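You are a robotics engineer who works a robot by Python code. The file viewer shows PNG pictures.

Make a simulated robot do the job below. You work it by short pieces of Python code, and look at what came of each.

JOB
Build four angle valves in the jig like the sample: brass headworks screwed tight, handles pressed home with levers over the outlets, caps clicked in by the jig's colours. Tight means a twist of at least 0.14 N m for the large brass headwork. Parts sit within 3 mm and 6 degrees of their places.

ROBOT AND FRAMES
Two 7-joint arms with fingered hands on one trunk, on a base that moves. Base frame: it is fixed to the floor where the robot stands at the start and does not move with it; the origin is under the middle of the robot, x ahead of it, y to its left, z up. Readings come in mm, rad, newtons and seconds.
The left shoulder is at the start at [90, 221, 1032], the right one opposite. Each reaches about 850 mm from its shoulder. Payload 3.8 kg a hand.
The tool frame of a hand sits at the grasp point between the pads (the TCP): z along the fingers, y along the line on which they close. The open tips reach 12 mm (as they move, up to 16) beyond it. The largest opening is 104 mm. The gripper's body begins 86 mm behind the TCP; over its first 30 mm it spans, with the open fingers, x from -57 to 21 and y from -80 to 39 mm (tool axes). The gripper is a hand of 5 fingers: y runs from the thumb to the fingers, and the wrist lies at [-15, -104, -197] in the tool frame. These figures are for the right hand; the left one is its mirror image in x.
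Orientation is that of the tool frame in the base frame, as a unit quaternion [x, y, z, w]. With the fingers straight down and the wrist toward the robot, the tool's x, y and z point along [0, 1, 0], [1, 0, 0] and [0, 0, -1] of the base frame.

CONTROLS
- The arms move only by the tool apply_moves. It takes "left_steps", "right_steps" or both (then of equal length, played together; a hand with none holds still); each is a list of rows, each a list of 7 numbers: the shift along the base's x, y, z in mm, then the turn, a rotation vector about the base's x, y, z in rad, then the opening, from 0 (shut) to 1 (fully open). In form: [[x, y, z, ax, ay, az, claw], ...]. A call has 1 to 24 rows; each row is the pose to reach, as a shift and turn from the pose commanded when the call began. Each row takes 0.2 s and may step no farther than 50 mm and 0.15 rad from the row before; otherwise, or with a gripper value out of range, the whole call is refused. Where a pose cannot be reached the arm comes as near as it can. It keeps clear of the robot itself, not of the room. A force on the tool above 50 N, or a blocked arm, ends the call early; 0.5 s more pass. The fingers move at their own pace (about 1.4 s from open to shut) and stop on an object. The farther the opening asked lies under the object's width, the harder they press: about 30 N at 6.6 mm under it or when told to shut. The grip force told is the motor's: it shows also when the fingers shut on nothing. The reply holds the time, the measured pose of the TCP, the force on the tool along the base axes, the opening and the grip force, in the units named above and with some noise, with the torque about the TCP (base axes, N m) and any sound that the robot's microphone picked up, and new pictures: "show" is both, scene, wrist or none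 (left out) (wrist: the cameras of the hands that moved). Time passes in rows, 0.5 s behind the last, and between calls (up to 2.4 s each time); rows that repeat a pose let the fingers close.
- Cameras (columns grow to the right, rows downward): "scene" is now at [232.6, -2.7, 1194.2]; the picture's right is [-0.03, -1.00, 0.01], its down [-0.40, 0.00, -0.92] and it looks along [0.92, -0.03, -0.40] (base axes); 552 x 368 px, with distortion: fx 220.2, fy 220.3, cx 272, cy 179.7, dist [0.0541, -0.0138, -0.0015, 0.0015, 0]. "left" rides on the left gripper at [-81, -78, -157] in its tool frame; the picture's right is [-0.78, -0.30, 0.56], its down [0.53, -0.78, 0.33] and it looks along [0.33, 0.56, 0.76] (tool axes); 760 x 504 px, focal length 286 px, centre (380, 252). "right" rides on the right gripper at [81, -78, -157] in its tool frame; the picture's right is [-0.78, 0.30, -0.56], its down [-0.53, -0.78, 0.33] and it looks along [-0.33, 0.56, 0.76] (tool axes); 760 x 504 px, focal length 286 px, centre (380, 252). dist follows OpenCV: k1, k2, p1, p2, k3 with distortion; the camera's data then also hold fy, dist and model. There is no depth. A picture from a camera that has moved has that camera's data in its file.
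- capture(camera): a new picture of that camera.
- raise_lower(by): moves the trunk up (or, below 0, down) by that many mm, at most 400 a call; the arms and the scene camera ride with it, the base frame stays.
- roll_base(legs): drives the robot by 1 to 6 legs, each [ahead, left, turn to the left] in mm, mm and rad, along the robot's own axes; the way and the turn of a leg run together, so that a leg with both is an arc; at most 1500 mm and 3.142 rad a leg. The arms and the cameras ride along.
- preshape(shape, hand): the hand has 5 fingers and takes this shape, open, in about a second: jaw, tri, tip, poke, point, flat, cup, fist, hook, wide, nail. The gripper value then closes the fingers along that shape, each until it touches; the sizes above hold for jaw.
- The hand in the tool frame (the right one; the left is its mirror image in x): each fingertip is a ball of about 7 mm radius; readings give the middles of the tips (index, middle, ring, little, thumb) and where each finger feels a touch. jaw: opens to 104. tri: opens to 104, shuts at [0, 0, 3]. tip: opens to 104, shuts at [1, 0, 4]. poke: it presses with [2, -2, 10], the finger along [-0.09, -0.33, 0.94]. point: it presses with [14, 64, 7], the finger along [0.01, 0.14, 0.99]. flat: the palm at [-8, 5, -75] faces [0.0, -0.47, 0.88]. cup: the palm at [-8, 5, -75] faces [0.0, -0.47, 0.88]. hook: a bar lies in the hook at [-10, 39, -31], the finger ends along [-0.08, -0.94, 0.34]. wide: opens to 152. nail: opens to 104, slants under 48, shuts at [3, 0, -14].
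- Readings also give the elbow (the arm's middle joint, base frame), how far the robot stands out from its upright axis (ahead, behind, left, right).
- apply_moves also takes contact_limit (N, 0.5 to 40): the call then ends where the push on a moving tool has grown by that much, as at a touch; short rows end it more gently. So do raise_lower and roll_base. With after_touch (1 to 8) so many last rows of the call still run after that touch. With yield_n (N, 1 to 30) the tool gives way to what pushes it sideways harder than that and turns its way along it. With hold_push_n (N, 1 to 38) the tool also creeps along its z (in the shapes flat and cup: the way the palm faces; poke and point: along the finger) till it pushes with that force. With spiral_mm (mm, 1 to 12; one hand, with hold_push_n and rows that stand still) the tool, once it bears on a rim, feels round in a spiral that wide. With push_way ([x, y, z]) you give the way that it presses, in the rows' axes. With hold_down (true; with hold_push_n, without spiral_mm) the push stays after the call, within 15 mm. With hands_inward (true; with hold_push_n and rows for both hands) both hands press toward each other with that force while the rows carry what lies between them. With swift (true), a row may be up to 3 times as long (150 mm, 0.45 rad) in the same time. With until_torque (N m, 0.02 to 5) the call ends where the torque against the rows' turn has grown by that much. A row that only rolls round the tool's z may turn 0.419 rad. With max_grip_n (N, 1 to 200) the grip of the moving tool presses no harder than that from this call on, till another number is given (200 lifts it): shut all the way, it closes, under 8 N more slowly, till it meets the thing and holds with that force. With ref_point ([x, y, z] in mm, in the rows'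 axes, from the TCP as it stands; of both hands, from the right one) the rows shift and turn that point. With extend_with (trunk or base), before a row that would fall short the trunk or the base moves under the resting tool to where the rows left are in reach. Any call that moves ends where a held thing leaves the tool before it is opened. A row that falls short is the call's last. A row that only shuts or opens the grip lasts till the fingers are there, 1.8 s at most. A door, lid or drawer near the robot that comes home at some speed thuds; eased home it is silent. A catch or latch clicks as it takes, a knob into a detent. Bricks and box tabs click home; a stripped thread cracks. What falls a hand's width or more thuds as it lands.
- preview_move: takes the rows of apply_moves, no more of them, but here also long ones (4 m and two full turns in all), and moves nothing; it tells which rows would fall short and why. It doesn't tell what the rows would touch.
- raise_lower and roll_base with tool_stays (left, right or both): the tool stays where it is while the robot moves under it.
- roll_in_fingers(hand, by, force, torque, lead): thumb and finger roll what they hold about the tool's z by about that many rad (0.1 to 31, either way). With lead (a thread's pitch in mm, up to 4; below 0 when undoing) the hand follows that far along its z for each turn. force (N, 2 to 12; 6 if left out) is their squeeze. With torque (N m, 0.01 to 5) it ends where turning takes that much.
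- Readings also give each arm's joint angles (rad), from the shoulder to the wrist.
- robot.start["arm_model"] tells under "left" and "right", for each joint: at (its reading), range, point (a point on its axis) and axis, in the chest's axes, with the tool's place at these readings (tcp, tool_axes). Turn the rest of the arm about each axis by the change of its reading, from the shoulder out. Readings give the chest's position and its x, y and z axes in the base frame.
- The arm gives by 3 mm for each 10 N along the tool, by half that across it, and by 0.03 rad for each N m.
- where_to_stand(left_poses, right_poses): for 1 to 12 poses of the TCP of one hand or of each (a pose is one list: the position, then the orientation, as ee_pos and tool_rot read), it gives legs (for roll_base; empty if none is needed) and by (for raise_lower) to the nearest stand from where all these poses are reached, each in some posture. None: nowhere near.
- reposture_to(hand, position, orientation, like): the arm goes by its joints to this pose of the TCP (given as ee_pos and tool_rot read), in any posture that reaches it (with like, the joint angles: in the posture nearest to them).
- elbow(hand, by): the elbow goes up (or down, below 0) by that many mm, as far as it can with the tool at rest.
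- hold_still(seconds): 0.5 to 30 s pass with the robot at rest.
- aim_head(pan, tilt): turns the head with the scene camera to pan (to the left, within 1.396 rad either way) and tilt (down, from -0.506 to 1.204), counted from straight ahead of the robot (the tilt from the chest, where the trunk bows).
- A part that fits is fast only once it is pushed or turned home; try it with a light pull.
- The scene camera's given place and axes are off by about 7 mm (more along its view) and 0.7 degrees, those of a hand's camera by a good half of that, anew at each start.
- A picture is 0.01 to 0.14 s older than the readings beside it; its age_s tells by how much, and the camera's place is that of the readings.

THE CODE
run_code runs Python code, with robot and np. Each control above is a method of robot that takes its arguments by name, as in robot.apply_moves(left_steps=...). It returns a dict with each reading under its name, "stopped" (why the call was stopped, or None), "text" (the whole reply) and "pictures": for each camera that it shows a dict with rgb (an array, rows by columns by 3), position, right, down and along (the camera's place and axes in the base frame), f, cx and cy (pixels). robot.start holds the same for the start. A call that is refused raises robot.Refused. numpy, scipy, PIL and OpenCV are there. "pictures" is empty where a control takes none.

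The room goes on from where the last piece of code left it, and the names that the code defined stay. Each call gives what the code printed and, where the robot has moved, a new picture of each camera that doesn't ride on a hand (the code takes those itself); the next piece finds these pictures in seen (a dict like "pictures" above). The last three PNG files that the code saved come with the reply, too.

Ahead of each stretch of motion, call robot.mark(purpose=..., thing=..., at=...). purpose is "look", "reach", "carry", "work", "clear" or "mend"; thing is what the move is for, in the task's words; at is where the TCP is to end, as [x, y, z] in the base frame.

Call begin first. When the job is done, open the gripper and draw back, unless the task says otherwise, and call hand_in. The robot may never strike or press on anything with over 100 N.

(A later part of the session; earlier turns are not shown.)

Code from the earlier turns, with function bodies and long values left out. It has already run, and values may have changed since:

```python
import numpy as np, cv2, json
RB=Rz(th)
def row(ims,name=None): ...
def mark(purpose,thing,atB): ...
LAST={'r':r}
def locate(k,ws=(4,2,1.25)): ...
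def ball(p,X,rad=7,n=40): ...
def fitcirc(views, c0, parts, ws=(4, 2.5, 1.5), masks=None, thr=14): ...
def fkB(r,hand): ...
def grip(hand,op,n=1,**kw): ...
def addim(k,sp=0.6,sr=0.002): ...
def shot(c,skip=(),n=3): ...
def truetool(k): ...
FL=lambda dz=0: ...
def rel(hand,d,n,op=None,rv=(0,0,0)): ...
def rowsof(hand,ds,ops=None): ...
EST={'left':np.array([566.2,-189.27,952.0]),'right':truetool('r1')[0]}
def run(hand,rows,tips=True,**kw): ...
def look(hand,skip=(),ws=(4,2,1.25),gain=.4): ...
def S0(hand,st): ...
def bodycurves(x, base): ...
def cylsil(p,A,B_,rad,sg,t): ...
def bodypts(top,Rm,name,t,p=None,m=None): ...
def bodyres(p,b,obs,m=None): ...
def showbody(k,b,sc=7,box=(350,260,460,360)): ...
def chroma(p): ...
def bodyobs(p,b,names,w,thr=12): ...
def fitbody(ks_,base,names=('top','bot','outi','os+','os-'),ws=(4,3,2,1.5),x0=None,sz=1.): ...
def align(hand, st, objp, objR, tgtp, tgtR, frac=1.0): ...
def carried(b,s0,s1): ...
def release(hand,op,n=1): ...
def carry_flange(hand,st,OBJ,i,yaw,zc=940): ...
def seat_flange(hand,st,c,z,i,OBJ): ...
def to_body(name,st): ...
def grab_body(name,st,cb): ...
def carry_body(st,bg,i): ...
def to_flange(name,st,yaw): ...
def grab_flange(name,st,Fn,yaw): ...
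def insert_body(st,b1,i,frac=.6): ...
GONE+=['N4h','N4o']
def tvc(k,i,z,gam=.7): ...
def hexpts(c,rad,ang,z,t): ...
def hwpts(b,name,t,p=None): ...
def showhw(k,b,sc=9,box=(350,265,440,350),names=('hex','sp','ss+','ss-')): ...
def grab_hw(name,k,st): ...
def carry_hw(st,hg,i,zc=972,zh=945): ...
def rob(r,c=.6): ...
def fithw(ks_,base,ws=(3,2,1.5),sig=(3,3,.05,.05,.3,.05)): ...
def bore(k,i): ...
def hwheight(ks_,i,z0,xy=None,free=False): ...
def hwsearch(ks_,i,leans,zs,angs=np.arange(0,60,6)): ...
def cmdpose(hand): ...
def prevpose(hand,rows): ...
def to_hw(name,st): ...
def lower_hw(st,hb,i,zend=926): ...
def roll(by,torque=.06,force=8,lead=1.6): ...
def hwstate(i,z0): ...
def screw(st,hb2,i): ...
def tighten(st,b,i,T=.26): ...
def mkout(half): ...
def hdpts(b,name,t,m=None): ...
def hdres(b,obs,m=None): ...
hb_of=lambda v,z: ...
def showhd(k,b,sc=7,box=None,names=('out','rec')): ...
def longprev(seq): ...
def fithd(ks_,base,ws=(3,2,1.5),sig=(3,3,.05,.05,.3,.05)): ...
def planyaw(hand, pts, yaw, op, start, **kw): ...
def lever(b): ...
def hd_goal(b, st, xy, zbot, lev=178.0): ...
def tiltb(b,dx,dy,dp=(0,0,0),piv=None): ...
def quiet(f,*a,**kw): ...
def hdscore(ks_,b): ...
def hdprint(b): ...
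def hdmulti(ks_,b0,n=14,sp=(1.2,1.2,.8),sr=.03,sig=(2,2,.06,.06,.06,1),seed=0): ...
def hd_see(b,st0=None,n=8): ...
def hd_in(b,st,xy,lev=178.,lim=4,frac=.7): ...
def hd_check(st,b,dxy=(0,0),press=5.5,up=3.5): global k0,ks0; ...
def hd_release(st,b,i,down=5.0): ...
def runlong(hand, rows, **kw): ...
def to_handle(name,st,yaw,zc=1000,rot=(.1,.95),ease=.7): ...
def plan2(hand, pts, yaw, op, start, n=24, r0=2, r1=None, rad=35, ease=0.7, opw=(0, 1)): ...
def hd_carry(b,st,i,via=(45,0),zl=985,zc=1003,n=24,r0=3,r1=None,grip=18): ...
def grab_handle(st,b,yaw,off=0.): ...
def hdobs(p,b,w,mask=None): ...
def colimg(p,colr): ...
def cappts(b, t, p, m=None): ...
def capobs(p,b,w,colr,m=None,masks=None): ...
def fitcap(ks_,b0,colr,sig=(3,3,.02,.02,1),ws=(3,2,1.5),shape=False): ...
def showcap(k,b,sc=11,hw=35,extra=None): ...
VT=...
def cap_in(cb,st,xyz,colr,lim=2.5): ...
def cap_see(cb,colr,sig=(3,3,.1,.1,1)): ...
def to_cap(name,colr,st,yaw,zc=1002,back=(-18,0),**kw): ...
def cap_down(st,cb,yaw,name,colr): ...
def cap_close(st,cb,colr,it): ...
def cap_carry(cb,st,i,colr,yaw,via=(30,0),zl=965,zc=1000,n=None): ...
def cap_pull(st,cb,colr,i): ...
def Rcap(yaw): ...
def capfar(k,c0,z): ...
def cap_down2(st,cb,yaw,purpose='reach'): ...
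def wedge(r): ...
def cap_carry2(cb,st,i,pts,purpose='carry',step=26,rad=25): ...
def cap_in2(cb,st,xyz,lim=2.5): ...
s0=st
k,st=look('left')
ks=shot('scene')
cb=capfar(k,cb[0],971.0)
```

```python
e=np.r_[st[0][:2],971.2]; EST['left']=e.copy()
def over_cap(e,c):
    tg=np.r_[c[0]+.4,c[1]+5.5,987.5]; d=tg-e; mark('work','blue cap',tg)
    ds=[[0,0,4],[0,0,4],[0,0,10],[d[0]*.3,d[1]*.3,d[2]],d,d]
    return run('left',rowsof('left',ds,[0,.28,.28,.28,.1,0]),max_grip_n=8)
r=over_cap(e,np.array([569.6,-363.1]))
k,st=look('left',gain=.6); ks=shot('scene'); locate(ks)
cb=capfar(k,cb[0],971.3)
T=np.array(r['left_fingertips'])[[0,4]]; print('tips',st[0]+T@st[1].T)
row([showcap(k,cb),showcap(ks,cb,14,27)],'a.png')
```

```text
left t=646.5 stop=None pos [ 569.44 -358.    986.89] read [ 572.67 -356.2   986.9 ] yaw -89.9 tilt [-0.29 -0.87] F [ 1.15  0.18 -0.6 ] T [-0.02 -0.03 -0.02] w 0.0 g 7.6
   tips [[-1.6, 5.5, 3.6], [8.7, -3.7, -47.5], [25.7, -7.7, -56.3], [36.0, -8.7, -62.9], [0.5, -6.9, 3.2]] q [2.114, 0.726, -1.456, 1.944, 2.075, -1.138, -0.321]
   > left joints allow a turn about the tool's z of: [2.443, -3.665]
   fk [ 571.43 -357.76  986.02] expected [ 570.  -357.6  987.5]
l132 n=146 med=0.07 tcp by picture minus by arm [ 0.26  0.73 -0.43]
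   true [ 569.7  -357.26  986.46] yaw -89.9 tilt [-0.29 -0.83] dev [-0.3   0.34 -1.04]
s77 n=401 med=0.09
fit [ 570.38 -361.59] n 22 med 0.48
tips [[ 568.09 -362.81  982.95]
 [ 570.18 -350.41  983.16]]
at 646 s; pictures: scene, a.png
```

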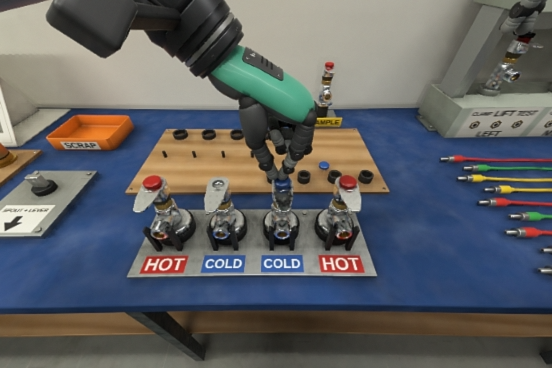

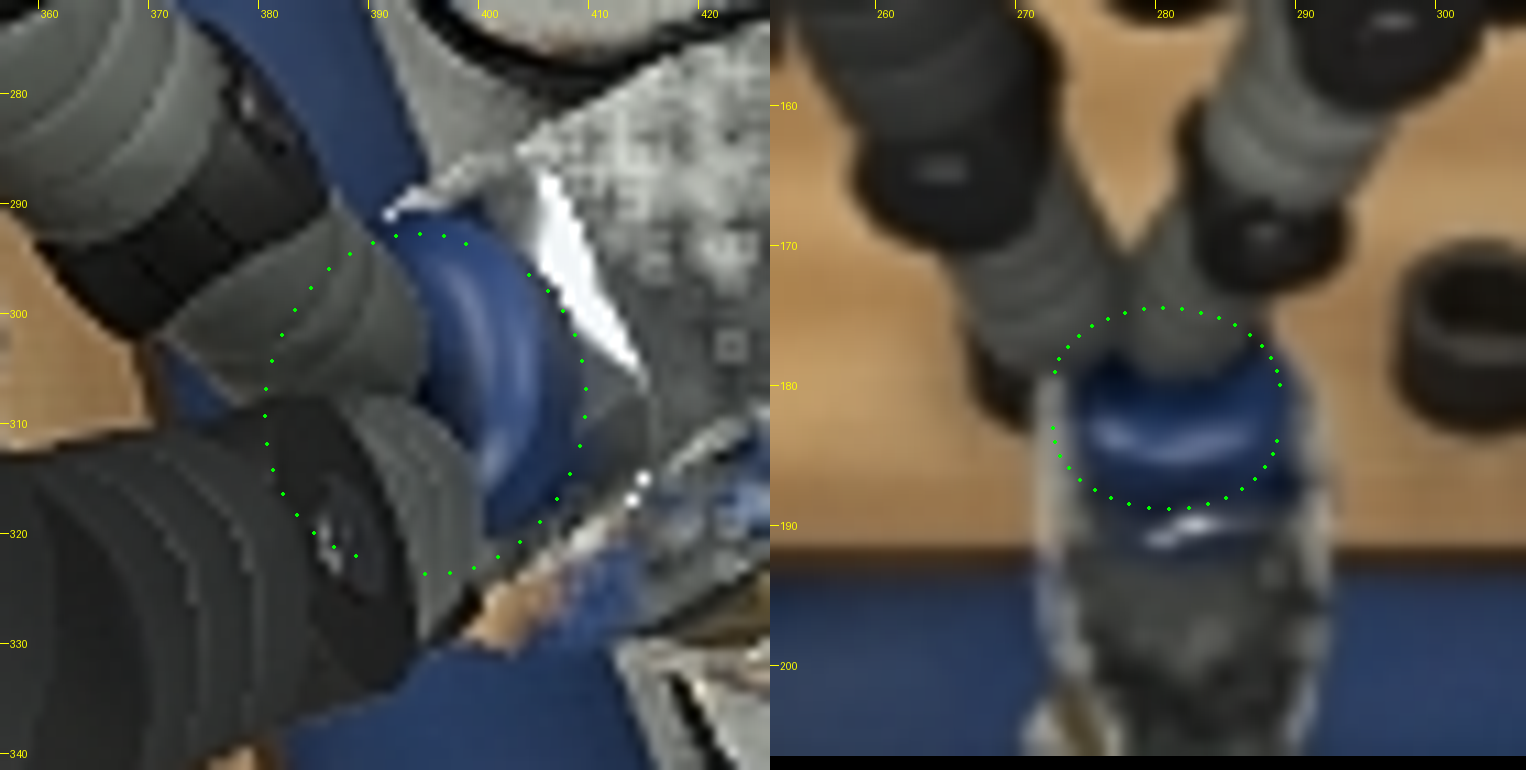

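```python
mark('work','blue cap',st[0]-[0,0,4.5])
r=run('left',rowsof('left',[[.7,-.3,-z] for z in (2.5,4.5,6.5,8,9.5,9.5)]),contact_limit=13)
k,st=look('left'); ks=shot('scene'); locate(ks)
cb=(np.array([569.5,-363,971.]),np.eye(3))
row([showcap(k,cb),showcap(ks,cb,14,27)],'a.png')
```

```text
left t=648.3 stop=stopped in row 6 (left hand): the force on the tool changed by as much as was asked; the commanded pose now lies on the row's line, as far along as the tool got pos [ 569.53 -360.76  985.09] read [ 572.9  -359.64  985.1 ] yaw -90.0 tilt [-0.27 -1.28] F [-0.37  0.15  1.2 ] T [-0.02 -0.    0.01] w 0.0 g 7.8
   tips [[-1.8, 2.3, 4.2], [8.2, -2.3, -58.4], [24.7, -4.7, -66.5], [36.9, -4.9, -70.8], [1.4, -7.0, 3.3]] q [2.1, 0.724, -1.45, 1.944, 2.068, -1.129, -0.323]
   > left joints allow a turn about the tool's z of: [2.618, -3.665]
   > heard: snap
   > stopped in row 6 (left hand): the force on the tool changed by as much as was asked; the commanded pose now lies on the row's line, as far along as the tool got
   fk [ 572.03 -360.33  984.03] expected [ 570.52 -357.7   984.38]
l133 n=147 med=0.08 tcp by picture minus by arm [ 2.    1.2  -0.83]
   true [ 571.53 -359.56  984.26] yaw -89.9 tilt [-0.31 -1.37] dev [ 1.01 -1.86 -0.11]
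s78 n=401 med=0.08
at 648 s; pictures: scene, a.png
```

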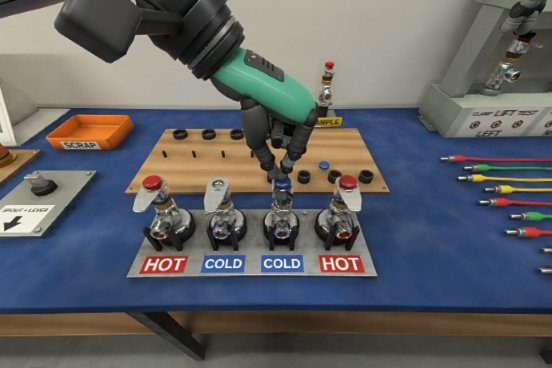

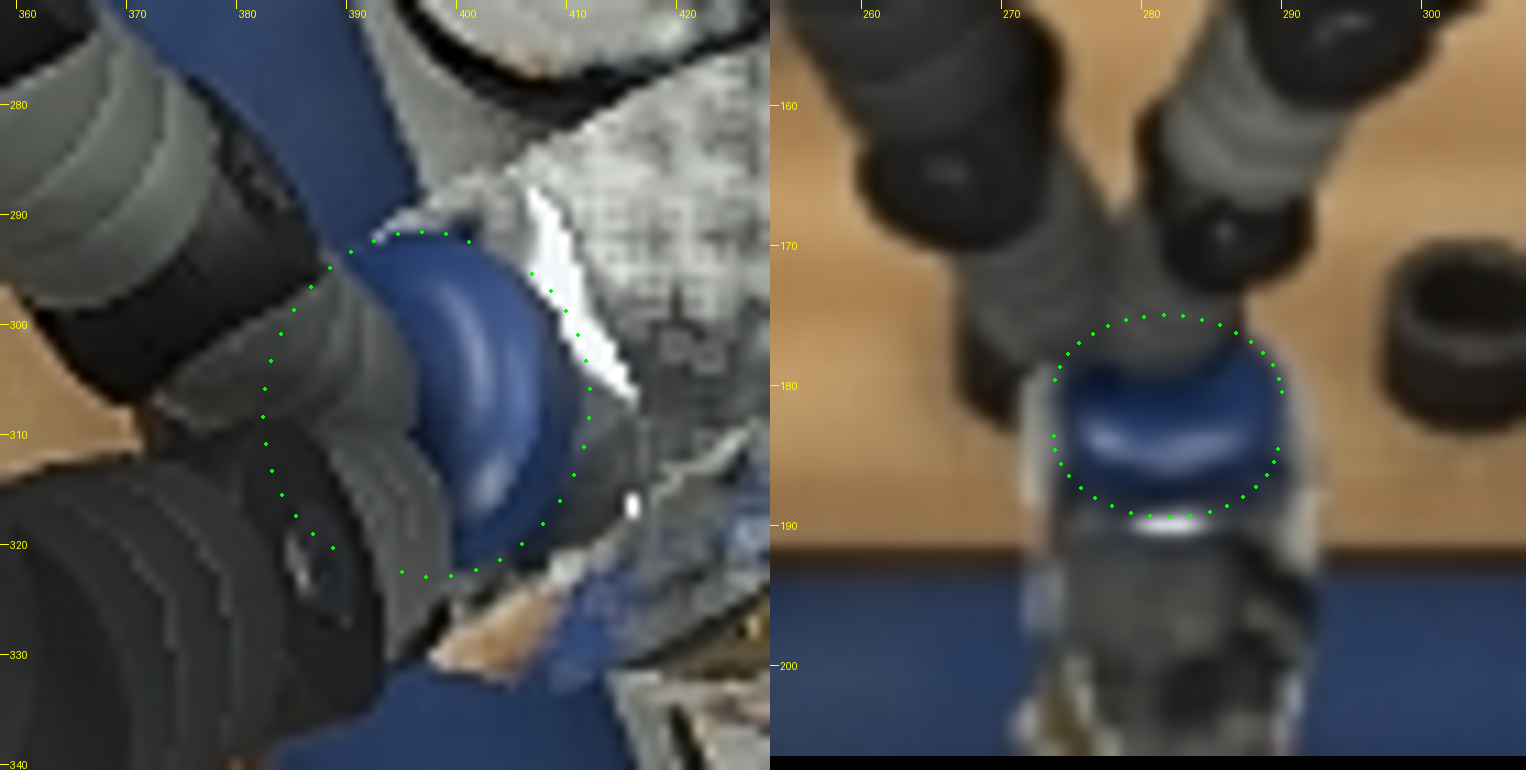

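```python
EST['left']=st[0].copy(); e=st[0].copy(); tg=np.array([569.3,-363.8,975.0]); d=tg-e; mark('work','blue cap',tg+[0,0,2])
ds=[[0,0,2.5],[0,0,2.5],[d[0],d[1],0],[d[0],d[1],d[2]*.6],d,d,d,d,d]+[d+[0,0,z] for z in (1.5,3,3,3,3)]
r=run('left',rowsof('left',ds,[0,.3,.3,.3,.3,0,0,0,0,0,0,0,0,0]),max_grip_n=7)
k,st=look('left'); ks=shot('scene'); locate(ks)
row([showcap(k,cb),showcap(ks,cb,14,27)],'a.png')
```

```text
left t=653.1 stop=None pos [ 569.18 -365.    975.9 ] read [ 570.72 -363.72  976.5 ] yaw -89.9 tilt [-0.2  -1.29] F [-0.2  0.3  1. ] T [-0.04 -0.   -0.03] w 17.8 g 2.7
   tips [[-0.2, 13.9, 3.6], [9.1, -4.4, -54.1], [24.2, -6.5, -61.8], [35.7, -7.4, -66.9], [-0.4, -16.7, 2.8]] q [2.086, 0.719, -1.456, 1.958, 2.044, -1.112, -0.309]
   > left_mean force: [0.37, 0.27, 0.14]
   > left_touch: [[0.8, 10.2, 6.0], -, -, -, [0.4, -11.3, 4.9]]
   > right_mean force: [0.13, 0.08, -0.12]
   > left joints allow a turn about the tool's z of: [2.618, -3.665]
   fk [ 570.6  -364.12  975.78] expected [ 569.3 -363.8  978. ]
l134 n=140 med=0.06 tcp by picture minus by arm [ 0.1   1.38 -0.01]
   true [ 569.28 -363.62  975.88] yaw -89.9 tilt [-0.2  -1.32] dev [-0.02  0.18 -2.12]
s79 n=394 med=0.08
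at 653 s; pictures: scene, a.png
```

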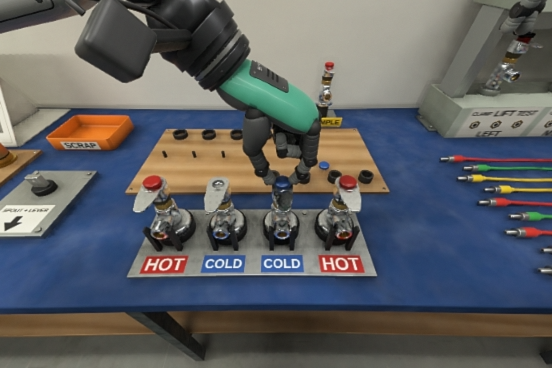

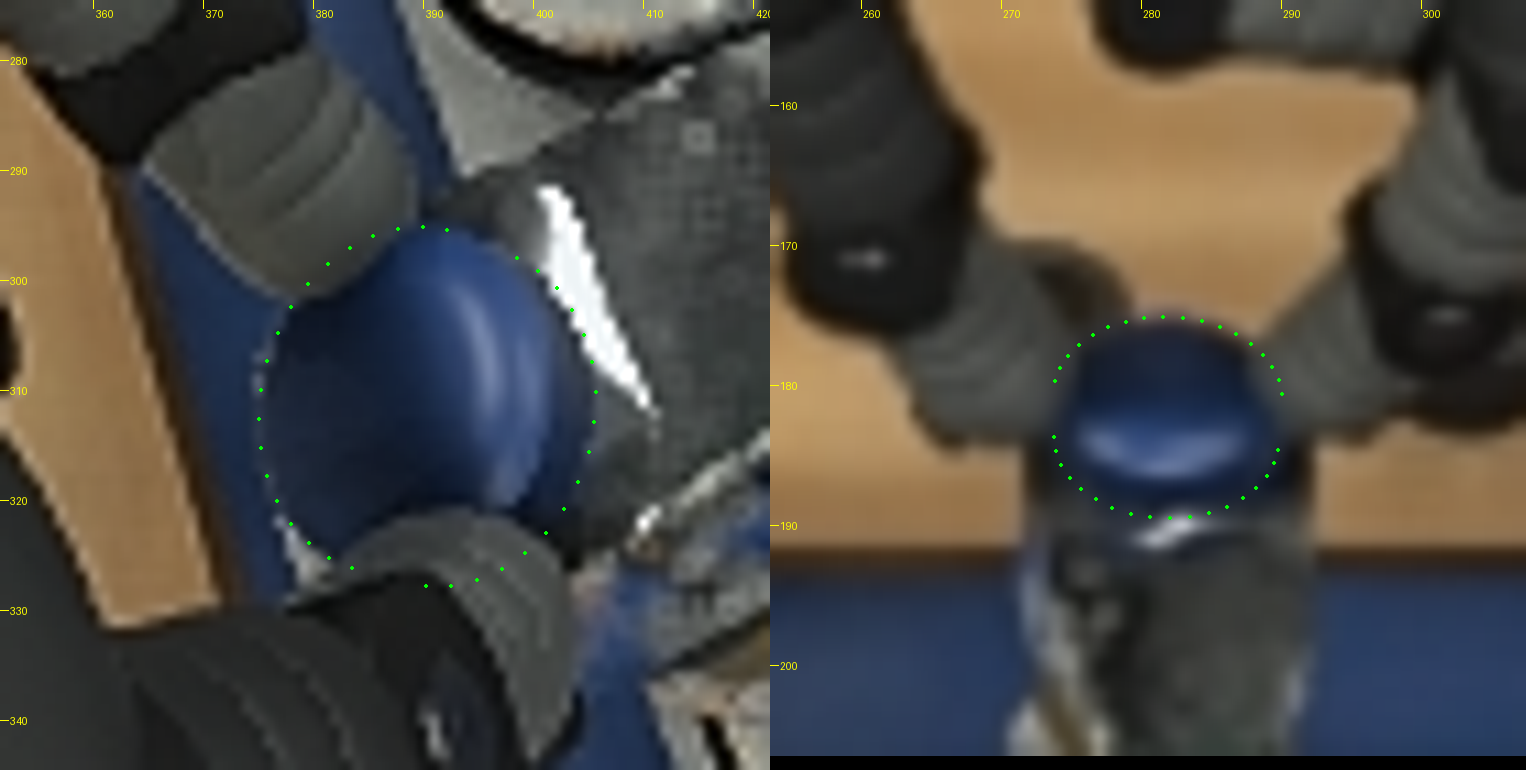

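```python
EST['left']=st[0].copy(); k0=k; ks0=ks
r=run('left',rowsof('left',[[0,0,1.6]]*4))
k,st=look('left'); ks=shot('scene'); locate(ks)
row([showcap(k,cb),showcap(ks,cb,14,27)],'a.png')
```

```text
left t=654.3 stop=None pos [ 570.03 -363.69  979.25] read [ 570.65 -363.91  978.  ] yaw -89.9 tilt [-0.24 -1.22] F [ 0.09 -0.04  0.8 ] T [ 0.02 -0.02 -0.03] w 17.2 g 3.0
   tips [[-0.7, 12.1, 2.2], [9.1, -4.4, -54.1], [24.2, -6.5, -61.8], [35.7, -7.4, -66.9], [0.3, -15.5, 1.8]] q [2.089, 0.717, -1.452, 1.953, 2.049, -1.119, -0.309]
   > left_mean force: [0.04, 0.05, 0.52]
   > left_touch: [[-0.8, 9.2, 7.3], -, -, -, [-0.5, -10.9, 7.7]]
   > right_mean force: [-0.31, -0.02, 0.06]
   > left joints allow a turn about the tool's z of: [2.618, -3.665]
   fk [ 570.7  -363.84  978.29] expected [ 569.28 -363.62  977.48]
l135 n=143 med=0.07 tcp by picture minus by arm [-0.72  0.17 -0.41]
   true [ 569.31 -363.52  978.85] yaw -89.9 tilt [-0.2 -1.3] dev [0.03 0.1  1.37]
s80 n=392 med=0.09
at 654 s; pictures: scene, a.png
```

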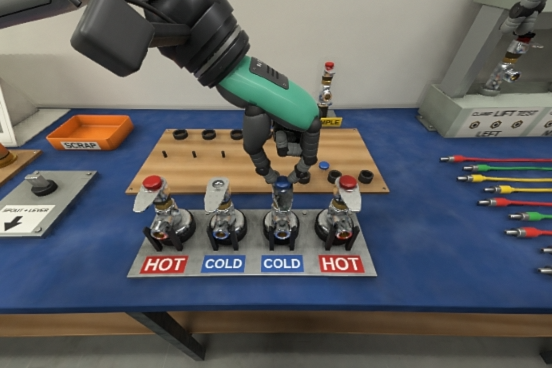

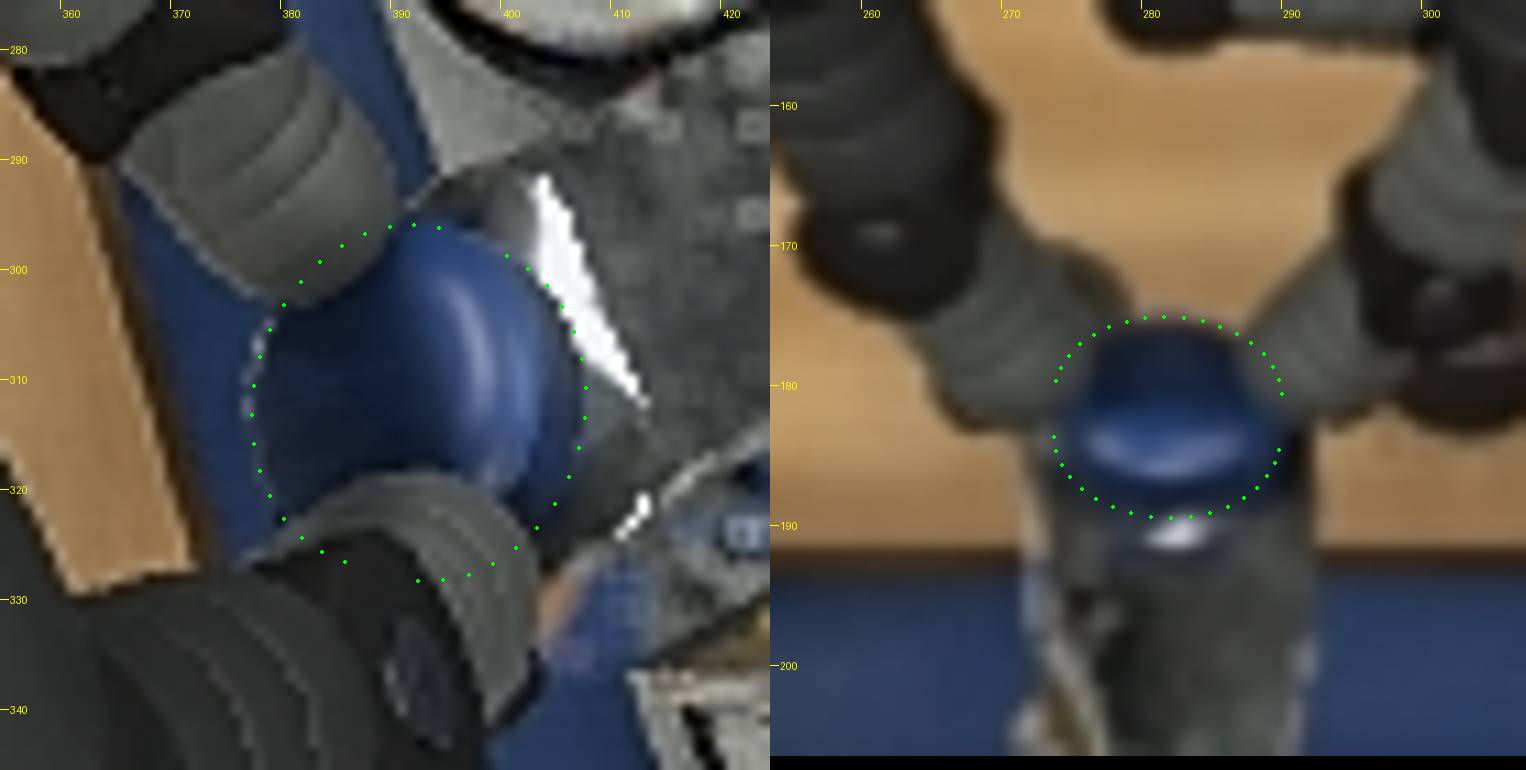

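```python
mark('clear','blue cap',st[0])
r=run('left',release('left',.33),tips=False)
EST['left']=st[0].copy()
k,ks,st,cb=to_cap('C3','blue',st,-90,back=(-16,9))
print('elbow',RB.T@np.array(LAST['r']['left_elbow']))
```

```text
left t=655.8 stop=None pos [ 569.99 -363.69  979.04] read [ 570.61 -364.    977.7 ] yaw -89.9 tilt [-0.26 -1.22] F [ 0.35 -0.46 -0.3 ] T [0.04 0.   0.02] w 36.7 g 0.1
   > left_mean force: [0.09, 0.26, 0.35]
   > right_mean force: [0.06, -0.43, 0.09]
   > left joints allow a turn about the tool's z of: [2.618, -3.665]
   fk [ 571.25 -364.11  978.4 ] expected [ 569.29 -363.58  978.03]
[[ 569. -364.  992.    0.]
 [ 585. -374.  998.    0.]
 [ 609. -389.  994.   -0.]
 [ 636. -406.  989.   -0.]
 [ 665. -424.  983.   -0.]]
preview: 11 every row is in reach
left fingertips at the last pose, as now bent (base frame): [[855.0, -180.0, 867.0], [851.0, -150.0, 918.0], [866.0, -142.0, 926.0], [877.0, -135.0, 931.0], [836.0, -134.0, 866.0]]
left t=658.2 stop=None pos [ 725.92 -462.66  892.73] read [ 726.84 -461.72  892.9 ] yaw -90.1 tilt [-0.22 -0.96] F [ 0.41 -0.59 -0.2 ] T [0.02 0.02 0.  ] w 36.5 g 0.0
   > left joints allow a turn about the tool's z of: [0.524, -2.618]
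   fk [ 727.17 -462.06  891.68] expected [ 724.6  -461.31  892.  ]
l136 n=84 med=0.11 tcp by picture minus by arm [-0.42  1.09  0.25]
   true [ 725.49 -461.57  892.98] yaw -90.1 tilt [-0.38 -0.73] dev [ 0.89 -0.25  0.98]
s81 n=407 med=0.08
CAP rim top [ 725.03 -461.77  867.8 ] lean [ 0. -0.] n [69] med 0.07 
elbow [ 524.92 -107.66 1065.  ]
at 658 s; pictures: scene, a.png, b.png
```

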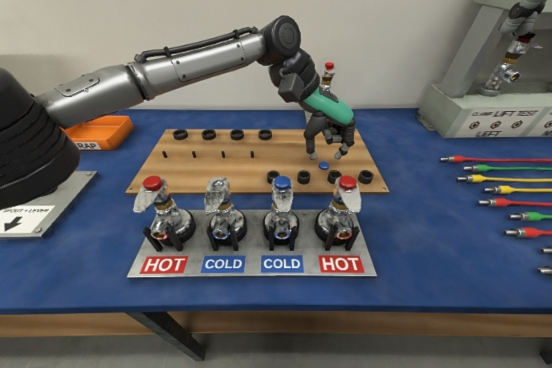

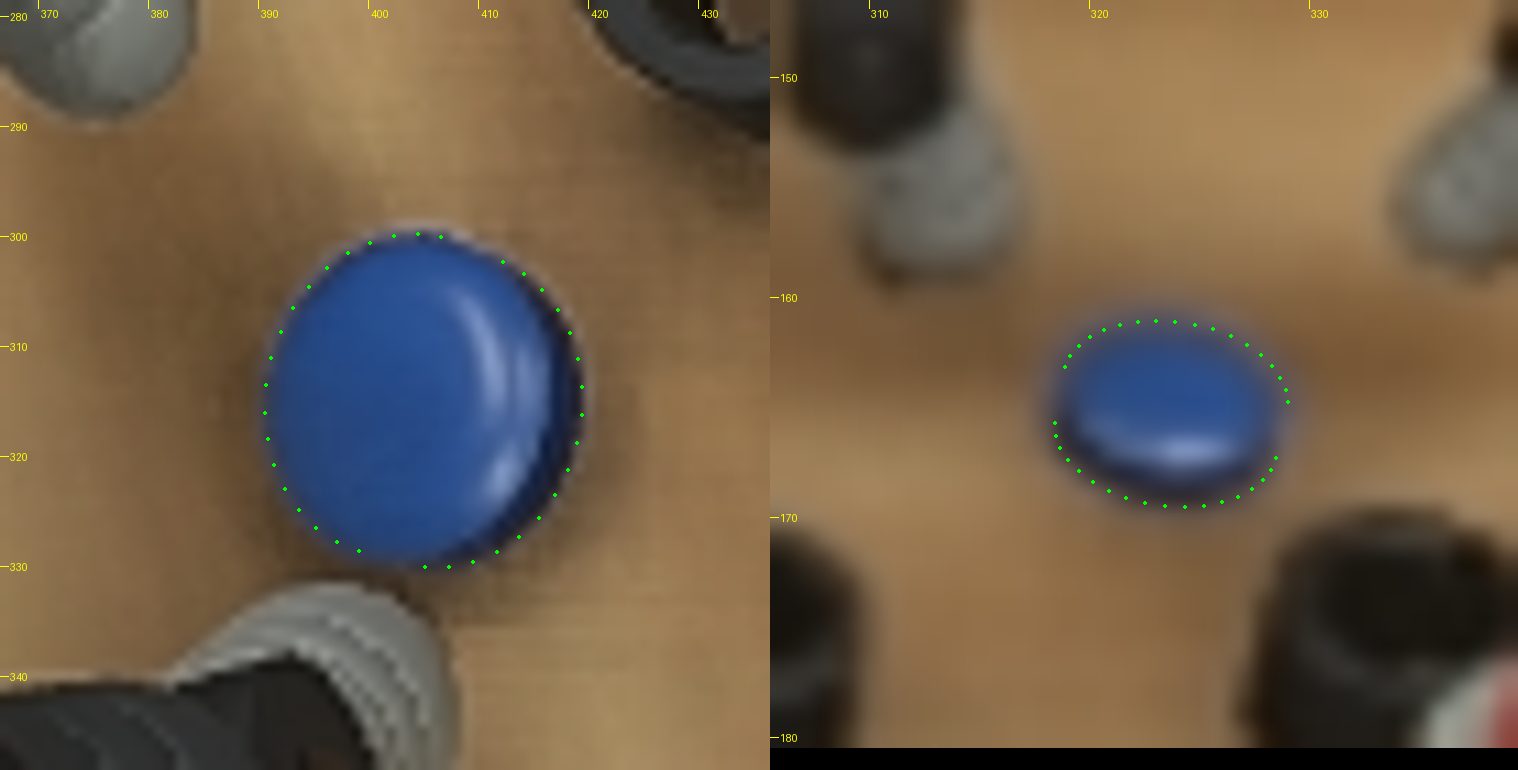

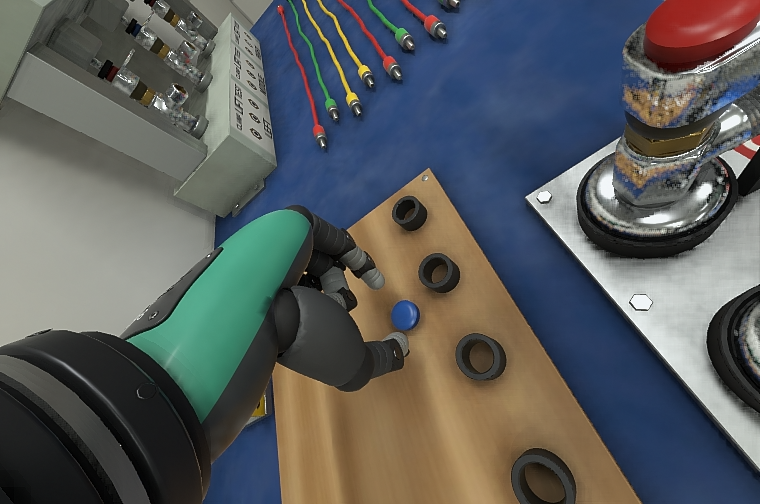

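```python
k,st=cap_down2(st,cb,-90); stopped=LAST['r']['stopped']; Fz=(RB.T@np.array(LAST['r']['left_ft_force']))[2]
GONE.add('C3') if isinstance(GONE,set) else GONE.append('C3')
cb=fitcap([k],cb,'blue',sig=(3,3,.001,.001,.01)); it=st[1].T@(cb[0]-st[0]); print('in tool',it,'Fz',Fz)
assert abs(it[0])<2.5 and abs(it[1])<3.5 and 1.5<it[2]<4.3
d=st[1]@np.array([it[0]-.2,0,0])*(abs(it[0]-.2)>.9); d[2]=-max(0,it[2]-2.3)*1.3 if stopped else 0
r=run('left',rowsof('left',[d]*5,[.33,0,0,0,0]),max_grip_n=7); wedge(r)
k,st=look('left'); cb=fitcap([k],cb,'blue',sig=(3,3,.001,.001,.01)); it=st[1].T@(cb[0]-st[0]); print('in tool',it)
showcap(k,cb).save('a.png')
if it[2]<3.4 and abs(it[0])<2.5:
    mark('carry','blue cap',st[0]+[0,0,8]); s0=st
    r=run('left',rowsof('left',[[0,0,5],[0,0,10]])); wedge(r)
    k,st=look('left',gain=.6); cb=fitcap([k],carried(cb,s0,st),'blue',sig=(3,3,.01,.01,.01)); print('in tool',st[1].T@(cb[0]-st[0])); showcap(k,cb).save('b.png')
```

```text
left t=660.1 stop=stopped in row 6 (left hand): the force on the tool changed by as much as was asked; the commanded pose now lies on the row's line, as far along as the tool got pos [ 723.03 -462.18  869.48] read [ 724.12 -461.49  870.  ] yaw -90.2 tilt [ 0.32 -0.81] F [-0.13 -1.13  3.  ] T [ 0.05 -0.    0.01] w 35.2 g 0.0
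   > left_touch: [-, -, -, -, [-4.2, -27.7, 12.1]]
   > left joints allow a turn about the tool's z of: [0.524, -2.618]
   > stopped in row 6 (left hand): the force on the tool changed by as much as was asked; the commanded pose now lies on the row's line, as far along as the tool got
   fk [ 725.48 -461.69  870.06] expected [ 724.62 -462.41  869.75]
l137 n=83 med=0.13 tcp by picture minus by arm [0.86 0.42 1.33]
   true [ 723.89 -461.76  870.81] yaw -90.1 tilt [ 0.23 -0.65] dev [-0.73  0.65  1.06]
CAP rim top [ 725.08 -461.7   867.8 ] lean [ 0.01 -0.  ] n [72] med 0.16 
in tool [ 1.17 -0.1   3.02] Fz 3.0
left t=663.0 stop=None pos [ 724.5  -463.19  870.02] read [ 724.12 -462.03  869.2 ] yaw -90.1 tilt [ 0.22 -0.79] F [0.17 0.15 3.9 ] T [ 0.04 -0.01 -0.01] w 19.6 g 6.6
   tips [[0.1, 15.9, 4.2], [8.2, -2.7, -58.2], [25.4, -5.4, -65.2], [36.6, -5.0, -71.3], [0.6, -15.0, 2.1]] q [1.871, 0.175, -1.546, 1.124, 1.99, -1.077, -0.71]
   > left_mean force: [-0.08, 0.49, 1.64]
   > left_touch: [[-0.2, 11.9, 2.3], -, -, -, [-0.8, -12.9, 5.9]]
   > right_mean force: [-0.03, -0.2, -0.09]
   > left joints allow a turn about the tool's z of: [0.524, -2.618]
   fk [ 725.98 -463.06  869.93] expected [ 725.3  -462.15  869.25]
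wedge angles (index, thumb) [-25.41  61.07] tip gap 30.9
l138 n=77 med=0.09 tcp by picture minus by arm [0.12 0.63 0.82]
   true [ 724.62 -462.57  870.84] yaw -90.1 tilt [ 0.21 -0.64] dev [-0.68 -0.42  1.59]
CAP rim top [ 725.47 -464.17  867.8 ] lean [ 0.01 -0.01] n [64] med 0.20 
in tool [0.84 1.57 3.06]
left t=663.6 stop=None pos [ 724.05 -463.29  877.76] read [ 726.91 -463.69  876.6 ] yaw -90.2 tilt [ 0.32 -0.94] F [-0.99 -0.57 -0.5 ] T [-0.01  0.01  0.04] w 19.6 g 7.6
   tips [[0.1, 15.9, 4.2], [8.2, -2.7, -58.2], [25.4, -5.4, -65.2], [36.6, -5.0, -71.3], [0.6, -15.0, 2.1]] q [1.88, 0.173, -1.538, 1.121, 1.991, -1.089, -0.705]
   > left_touch: [[0.7, 12.0, 2.4], -, -, -, [-0.6, -9.5, 2.6]]
   > left joints allow a turn about the tool's z of: [0.524, -2.618]
   fk [ 726.08 -463.32  876.71] expected [ 725.03 -462.32  879.88]
wedge angles (index, thumb) [-24.78   5.19] tip gap 30.9
l139 n=76 med=0.09 tcp by picture minus by arm [ 0.89  0.62 -0.4 ]
   true [ 724.93 -462.67  877.36] yaw -90.1 tilt [ 0.29 -0.71] dev [-0.09 -0.35 -2.52]
CAP rim top [ 725.96 -464.28  874.33] lean [ 0.11 -0.18] n [63] med 0.13 
in tool [1.02 1.58 3.06]
at 664 s; pictures: scene, a.png, b.png
```

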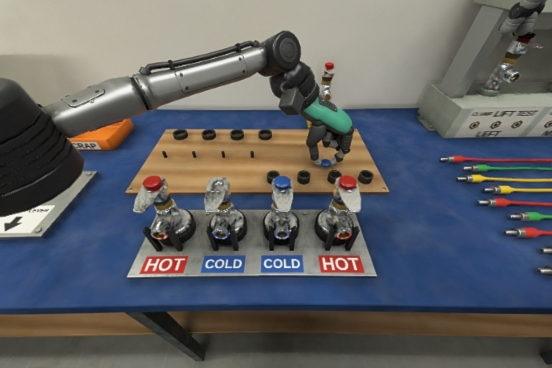

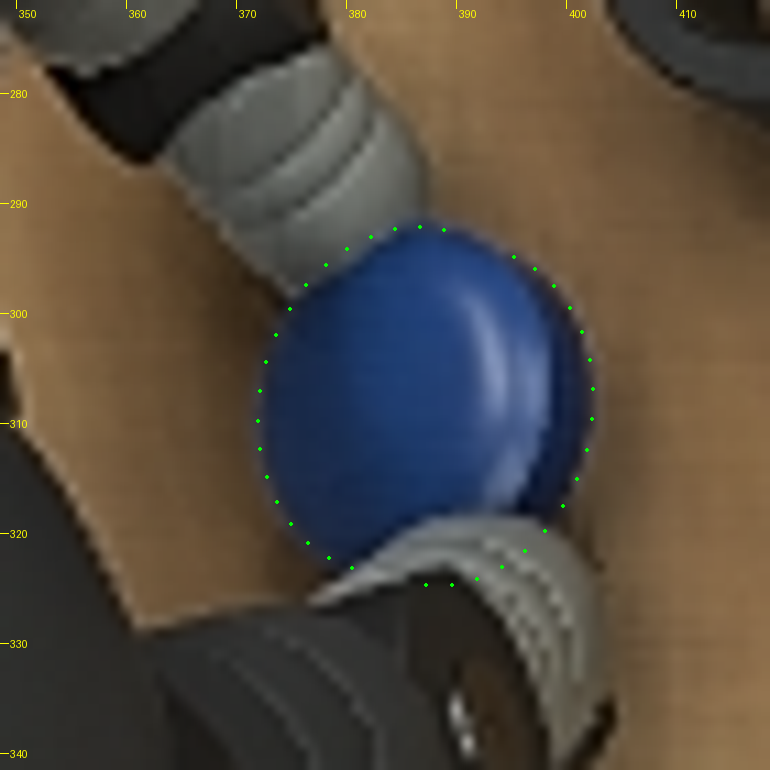

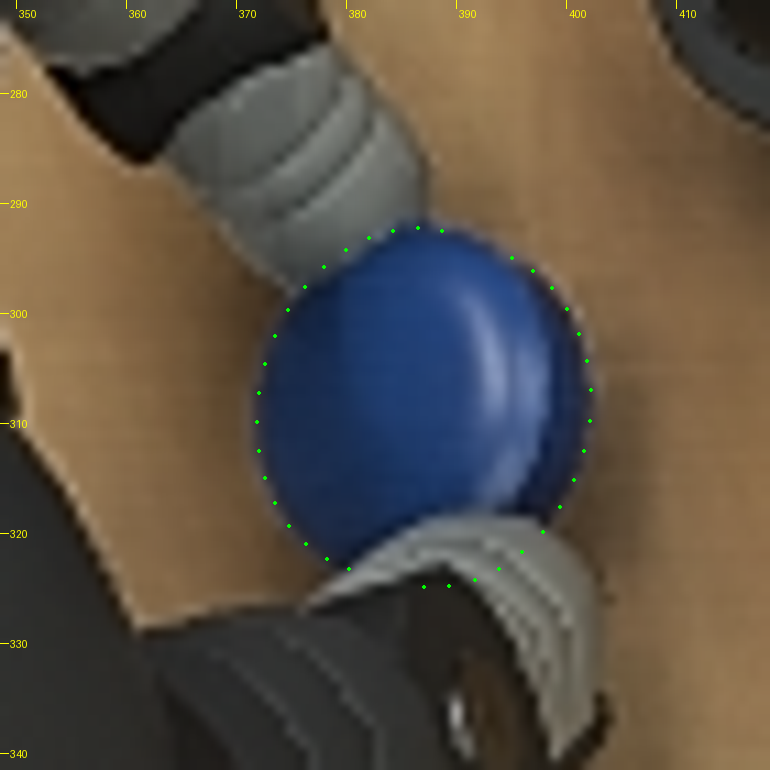

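```python
k,ks,st,cb=cap_carry2(cb,st,2,lambda e,pg:[np.r_[e[:2],955],np.r_[pg[:2]+[26,-30],998]],step=34,rad=45)
if cb is not None:
    cb=fitcap([k,ks],cb,'blue',sig=(2,2,.01,.01,.05)); print('in tool',st[1].T@(cb[0]-st[0]))
    row([showcap(k,cb),showcap(ks,cb,14,27)],'a.png')
    v=hdmulti([k,ks],hb_of([*VT[2][:2],178.3],VT[2][2]),n=6,sp=(.7,.7,0),sr=.01,sig=(2,2,.01,.01,.03,.05))
    row([showhd(k,v,7,names=('out','rec','bot')),showhd(ks,v,10,names=('out','rec','bot'))],'b.png')
    v2=hdmulti(['l122','s81','s71'],hb_of([*VT[2][:2],178.3],VT[2][2]),n=4,sp=(.7,.7,0),sr=.01,sig=(2,2,.01,.01,.03,.3))
```

```text
[[ 657. -380.  978.]
 [ 636. -355.  984.]
 [ 617. -332.  991.]
 [ 599. -311.  994.]
 [ 585. -294.  991.]
 [ 575. -282.  986.]
 [ 569. -276.  982.]]
preview: 13 every row is in reach
left fingertips at the last pose, as now bent (base frame): [[638.0, -58.0, 979.0], [638.0, -36.0, 1042.0], [653.0, -28.0, 1048.0], [664.0, -23.0, 1054.0], [626.0, -29.0, 979.0]]
left t=666.7 stop=None pos [ 571.13 -274.81  983.05] read [ 572.01 -275.54  983.3 ] yaw -90.0 tilt [ 0.09 -0.95] F [0.63 0.5  0.1 ] T [-0.01 -0.01 -0.03] w 19.6 g 6.5
   tips [[0.1, 15.9, 4.2], [8.2, -2.7, -58.2], [25.4, -5.4, -65.2], [36.6, -5.0, -71.3], [0.6, -15.0, 2.1]] q [2.056, 0.979, -1.391, 2.028, 2.135, -1.237, -0.476]
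   > left_touch: [[-0.3, 12.4, 2.8], -, -, -, [0.4, -10.6, 2.9]]
   > left joints allow a turn about the tool's z of: [2.618, -3.84]
   fk [ 570.84 -274.49  983.54] expected [ 569.03 -275.58  982.24]
l140 n=207 med=0.07 tcp by picture minus by arm [-0.96  0.47 -0.16]
   true [ 570.17 -274.34  982.89] yaw -90.1 tilt [ 0.24 -1.04] dev [1.13 1.24 0.65]
s82 n=340 med=0.22
wedge angles (index, thumb) [-21.8  10.3] tip gap 30.9
CAP rim top [ 571.52 -275.66  979.88] lean [-0.12 -0.07] n [45, 26] med 0.34 
in tool [1.34 1.26 3.04]
scores [66, 65, 64, 61, 54, 51]
HANDLE top [ 570.21 -277.21  965.69] lean [-1.65 -0.34] lever 179.1 bottom [ 571.12 -277.02  934.21]
HANDLE top [ 570.22 -277.25  965.69] lean [-1.56  0.53] lever 178.8 bottom [ 571.08 -277.54  934.2 ]
scores [151, 151, 150, 150]
HANDLE top [ 569.91 -277.    965.65] lean [-0.68 -0.33] lever 178.0 bottom [ 570.29 -276.82  934.16]
HANDLE top [ 569.85 -277.02  965.73] lean [-0.88  0.07] lever 177.9 bottom [ 570.34 -277.06  934.24]
at 667 s; pictures: scene, a.png, b.png
```

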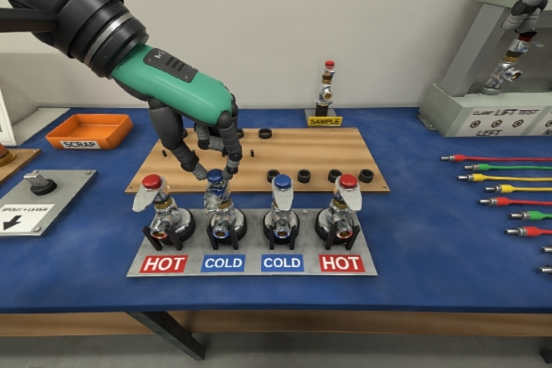

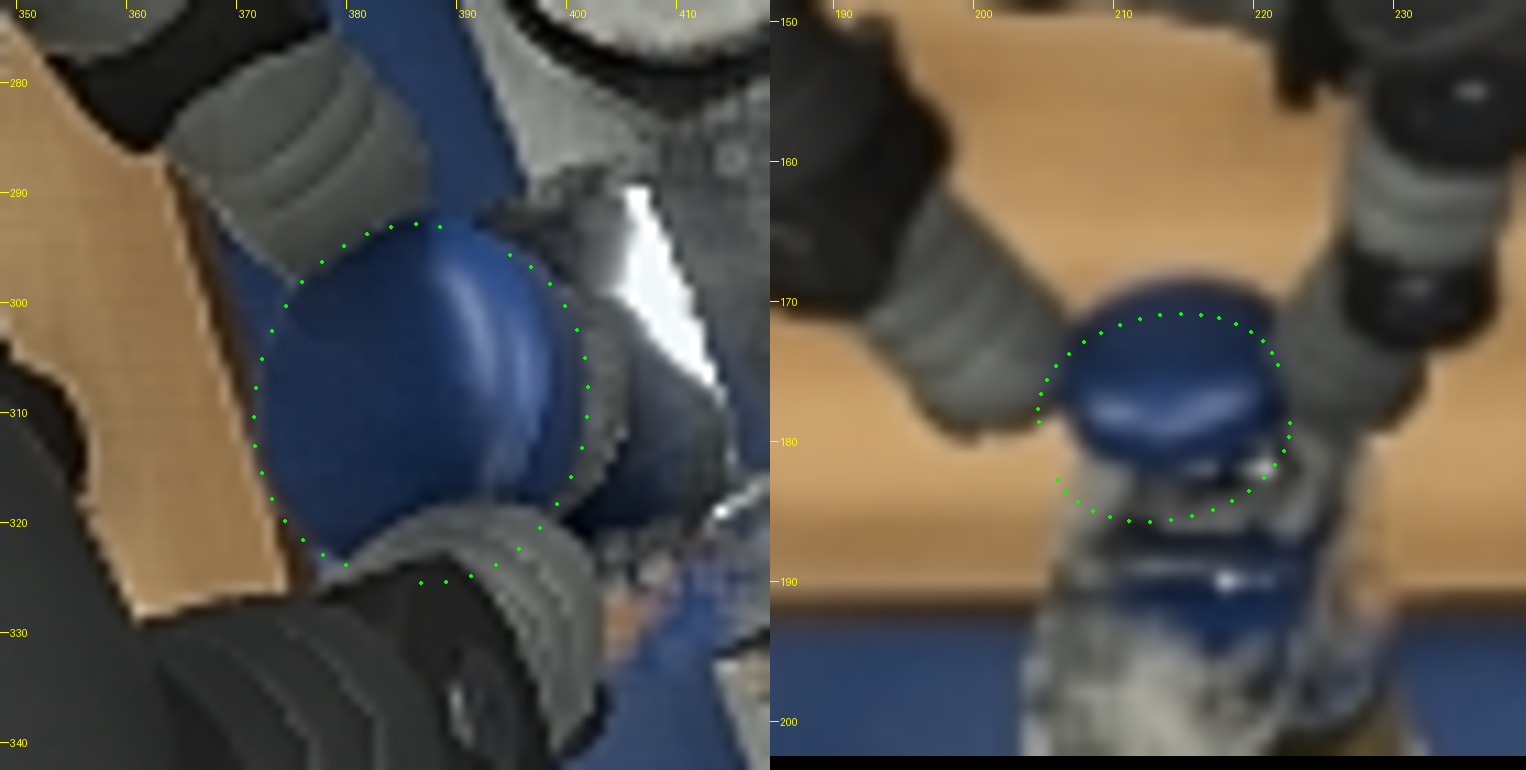

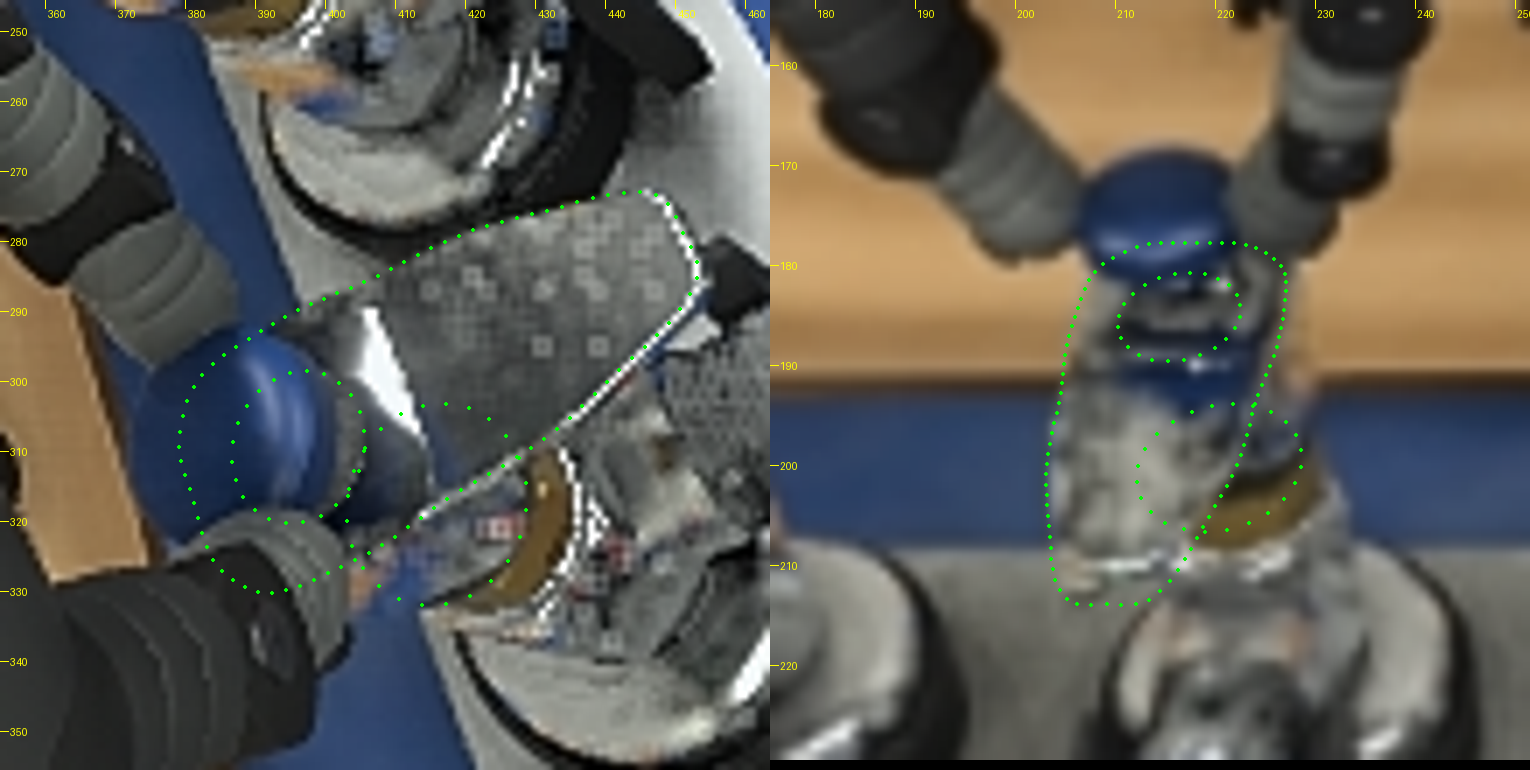

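```python
cb=fitcap([k],cb,'blue',sig=(2,2,.01,.01,.02))
k,ks,st,cb=cap_in2(cb,st,np.array([570.0,-277.1,965.7]))
```

```text
CAP rim top [ 571.43 -275.89  979.88] lean [-0.28 -0.25] n [45] med 0.32 
shift [-1.43 -1.21  0.  ] gap 5.378767538903276
left t=668.4 stop=stopped in row 6 (left hand): the force on the tool changed by as much as was asked; the commanded pose now lies on the row's line, as far along as the tool got pos [ 566.91 -277.47  975.46] read [ 569.29 -277.46  974.3 ] yaw -90.0 tilt [ 0.01 -0.83] F [-0.05  1.21  0.8 ] T [0. 0. 0.] w 20.8 g 7.0
   tips [[-0.7, 15.9, 3.2], [8.2, -2.7, -58.2], [25.4, -5.4, -65.2], [36.6, -5.0, -71.3], [0.4, -16.3, 2.7]] q [2.042, 0.981, -1.395, 2.044, 2.119, -1.223, -0.468]
   > left_touch: [[-0.9, 10.4, 3.3], -, -, -, [-0.3, -10.5, 3.4]]
   > left joints allow a turn about the tool's z of: [2.618, -3.84]
   > stopped in row 6 (left hand): the force on the tool changed by as much as was asked; the commanded pose now lies on the row's line, as far along as the tool got
   fk [ 568.93 -276.55  975.91] expected [ 568.28 -276.05  975.67]
l141 n=199 med=0.07 tcp by picture minus by arm [ 1.35  0.27 -0.22]
   true [ 568.26 -277.2   975.23] yaw -90.0 tilt [ 0.07 -0.89] dev [-0.02 -1.15 -0.44]
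s83 n=347 med=0.08
fit [ 569.12 -278.38] n 28 med 0.25
cap [ 569.12 -278.38  972.22] in tool [0.85 1.13 3.04]
at 668 s; pictures: scene, a.png
```

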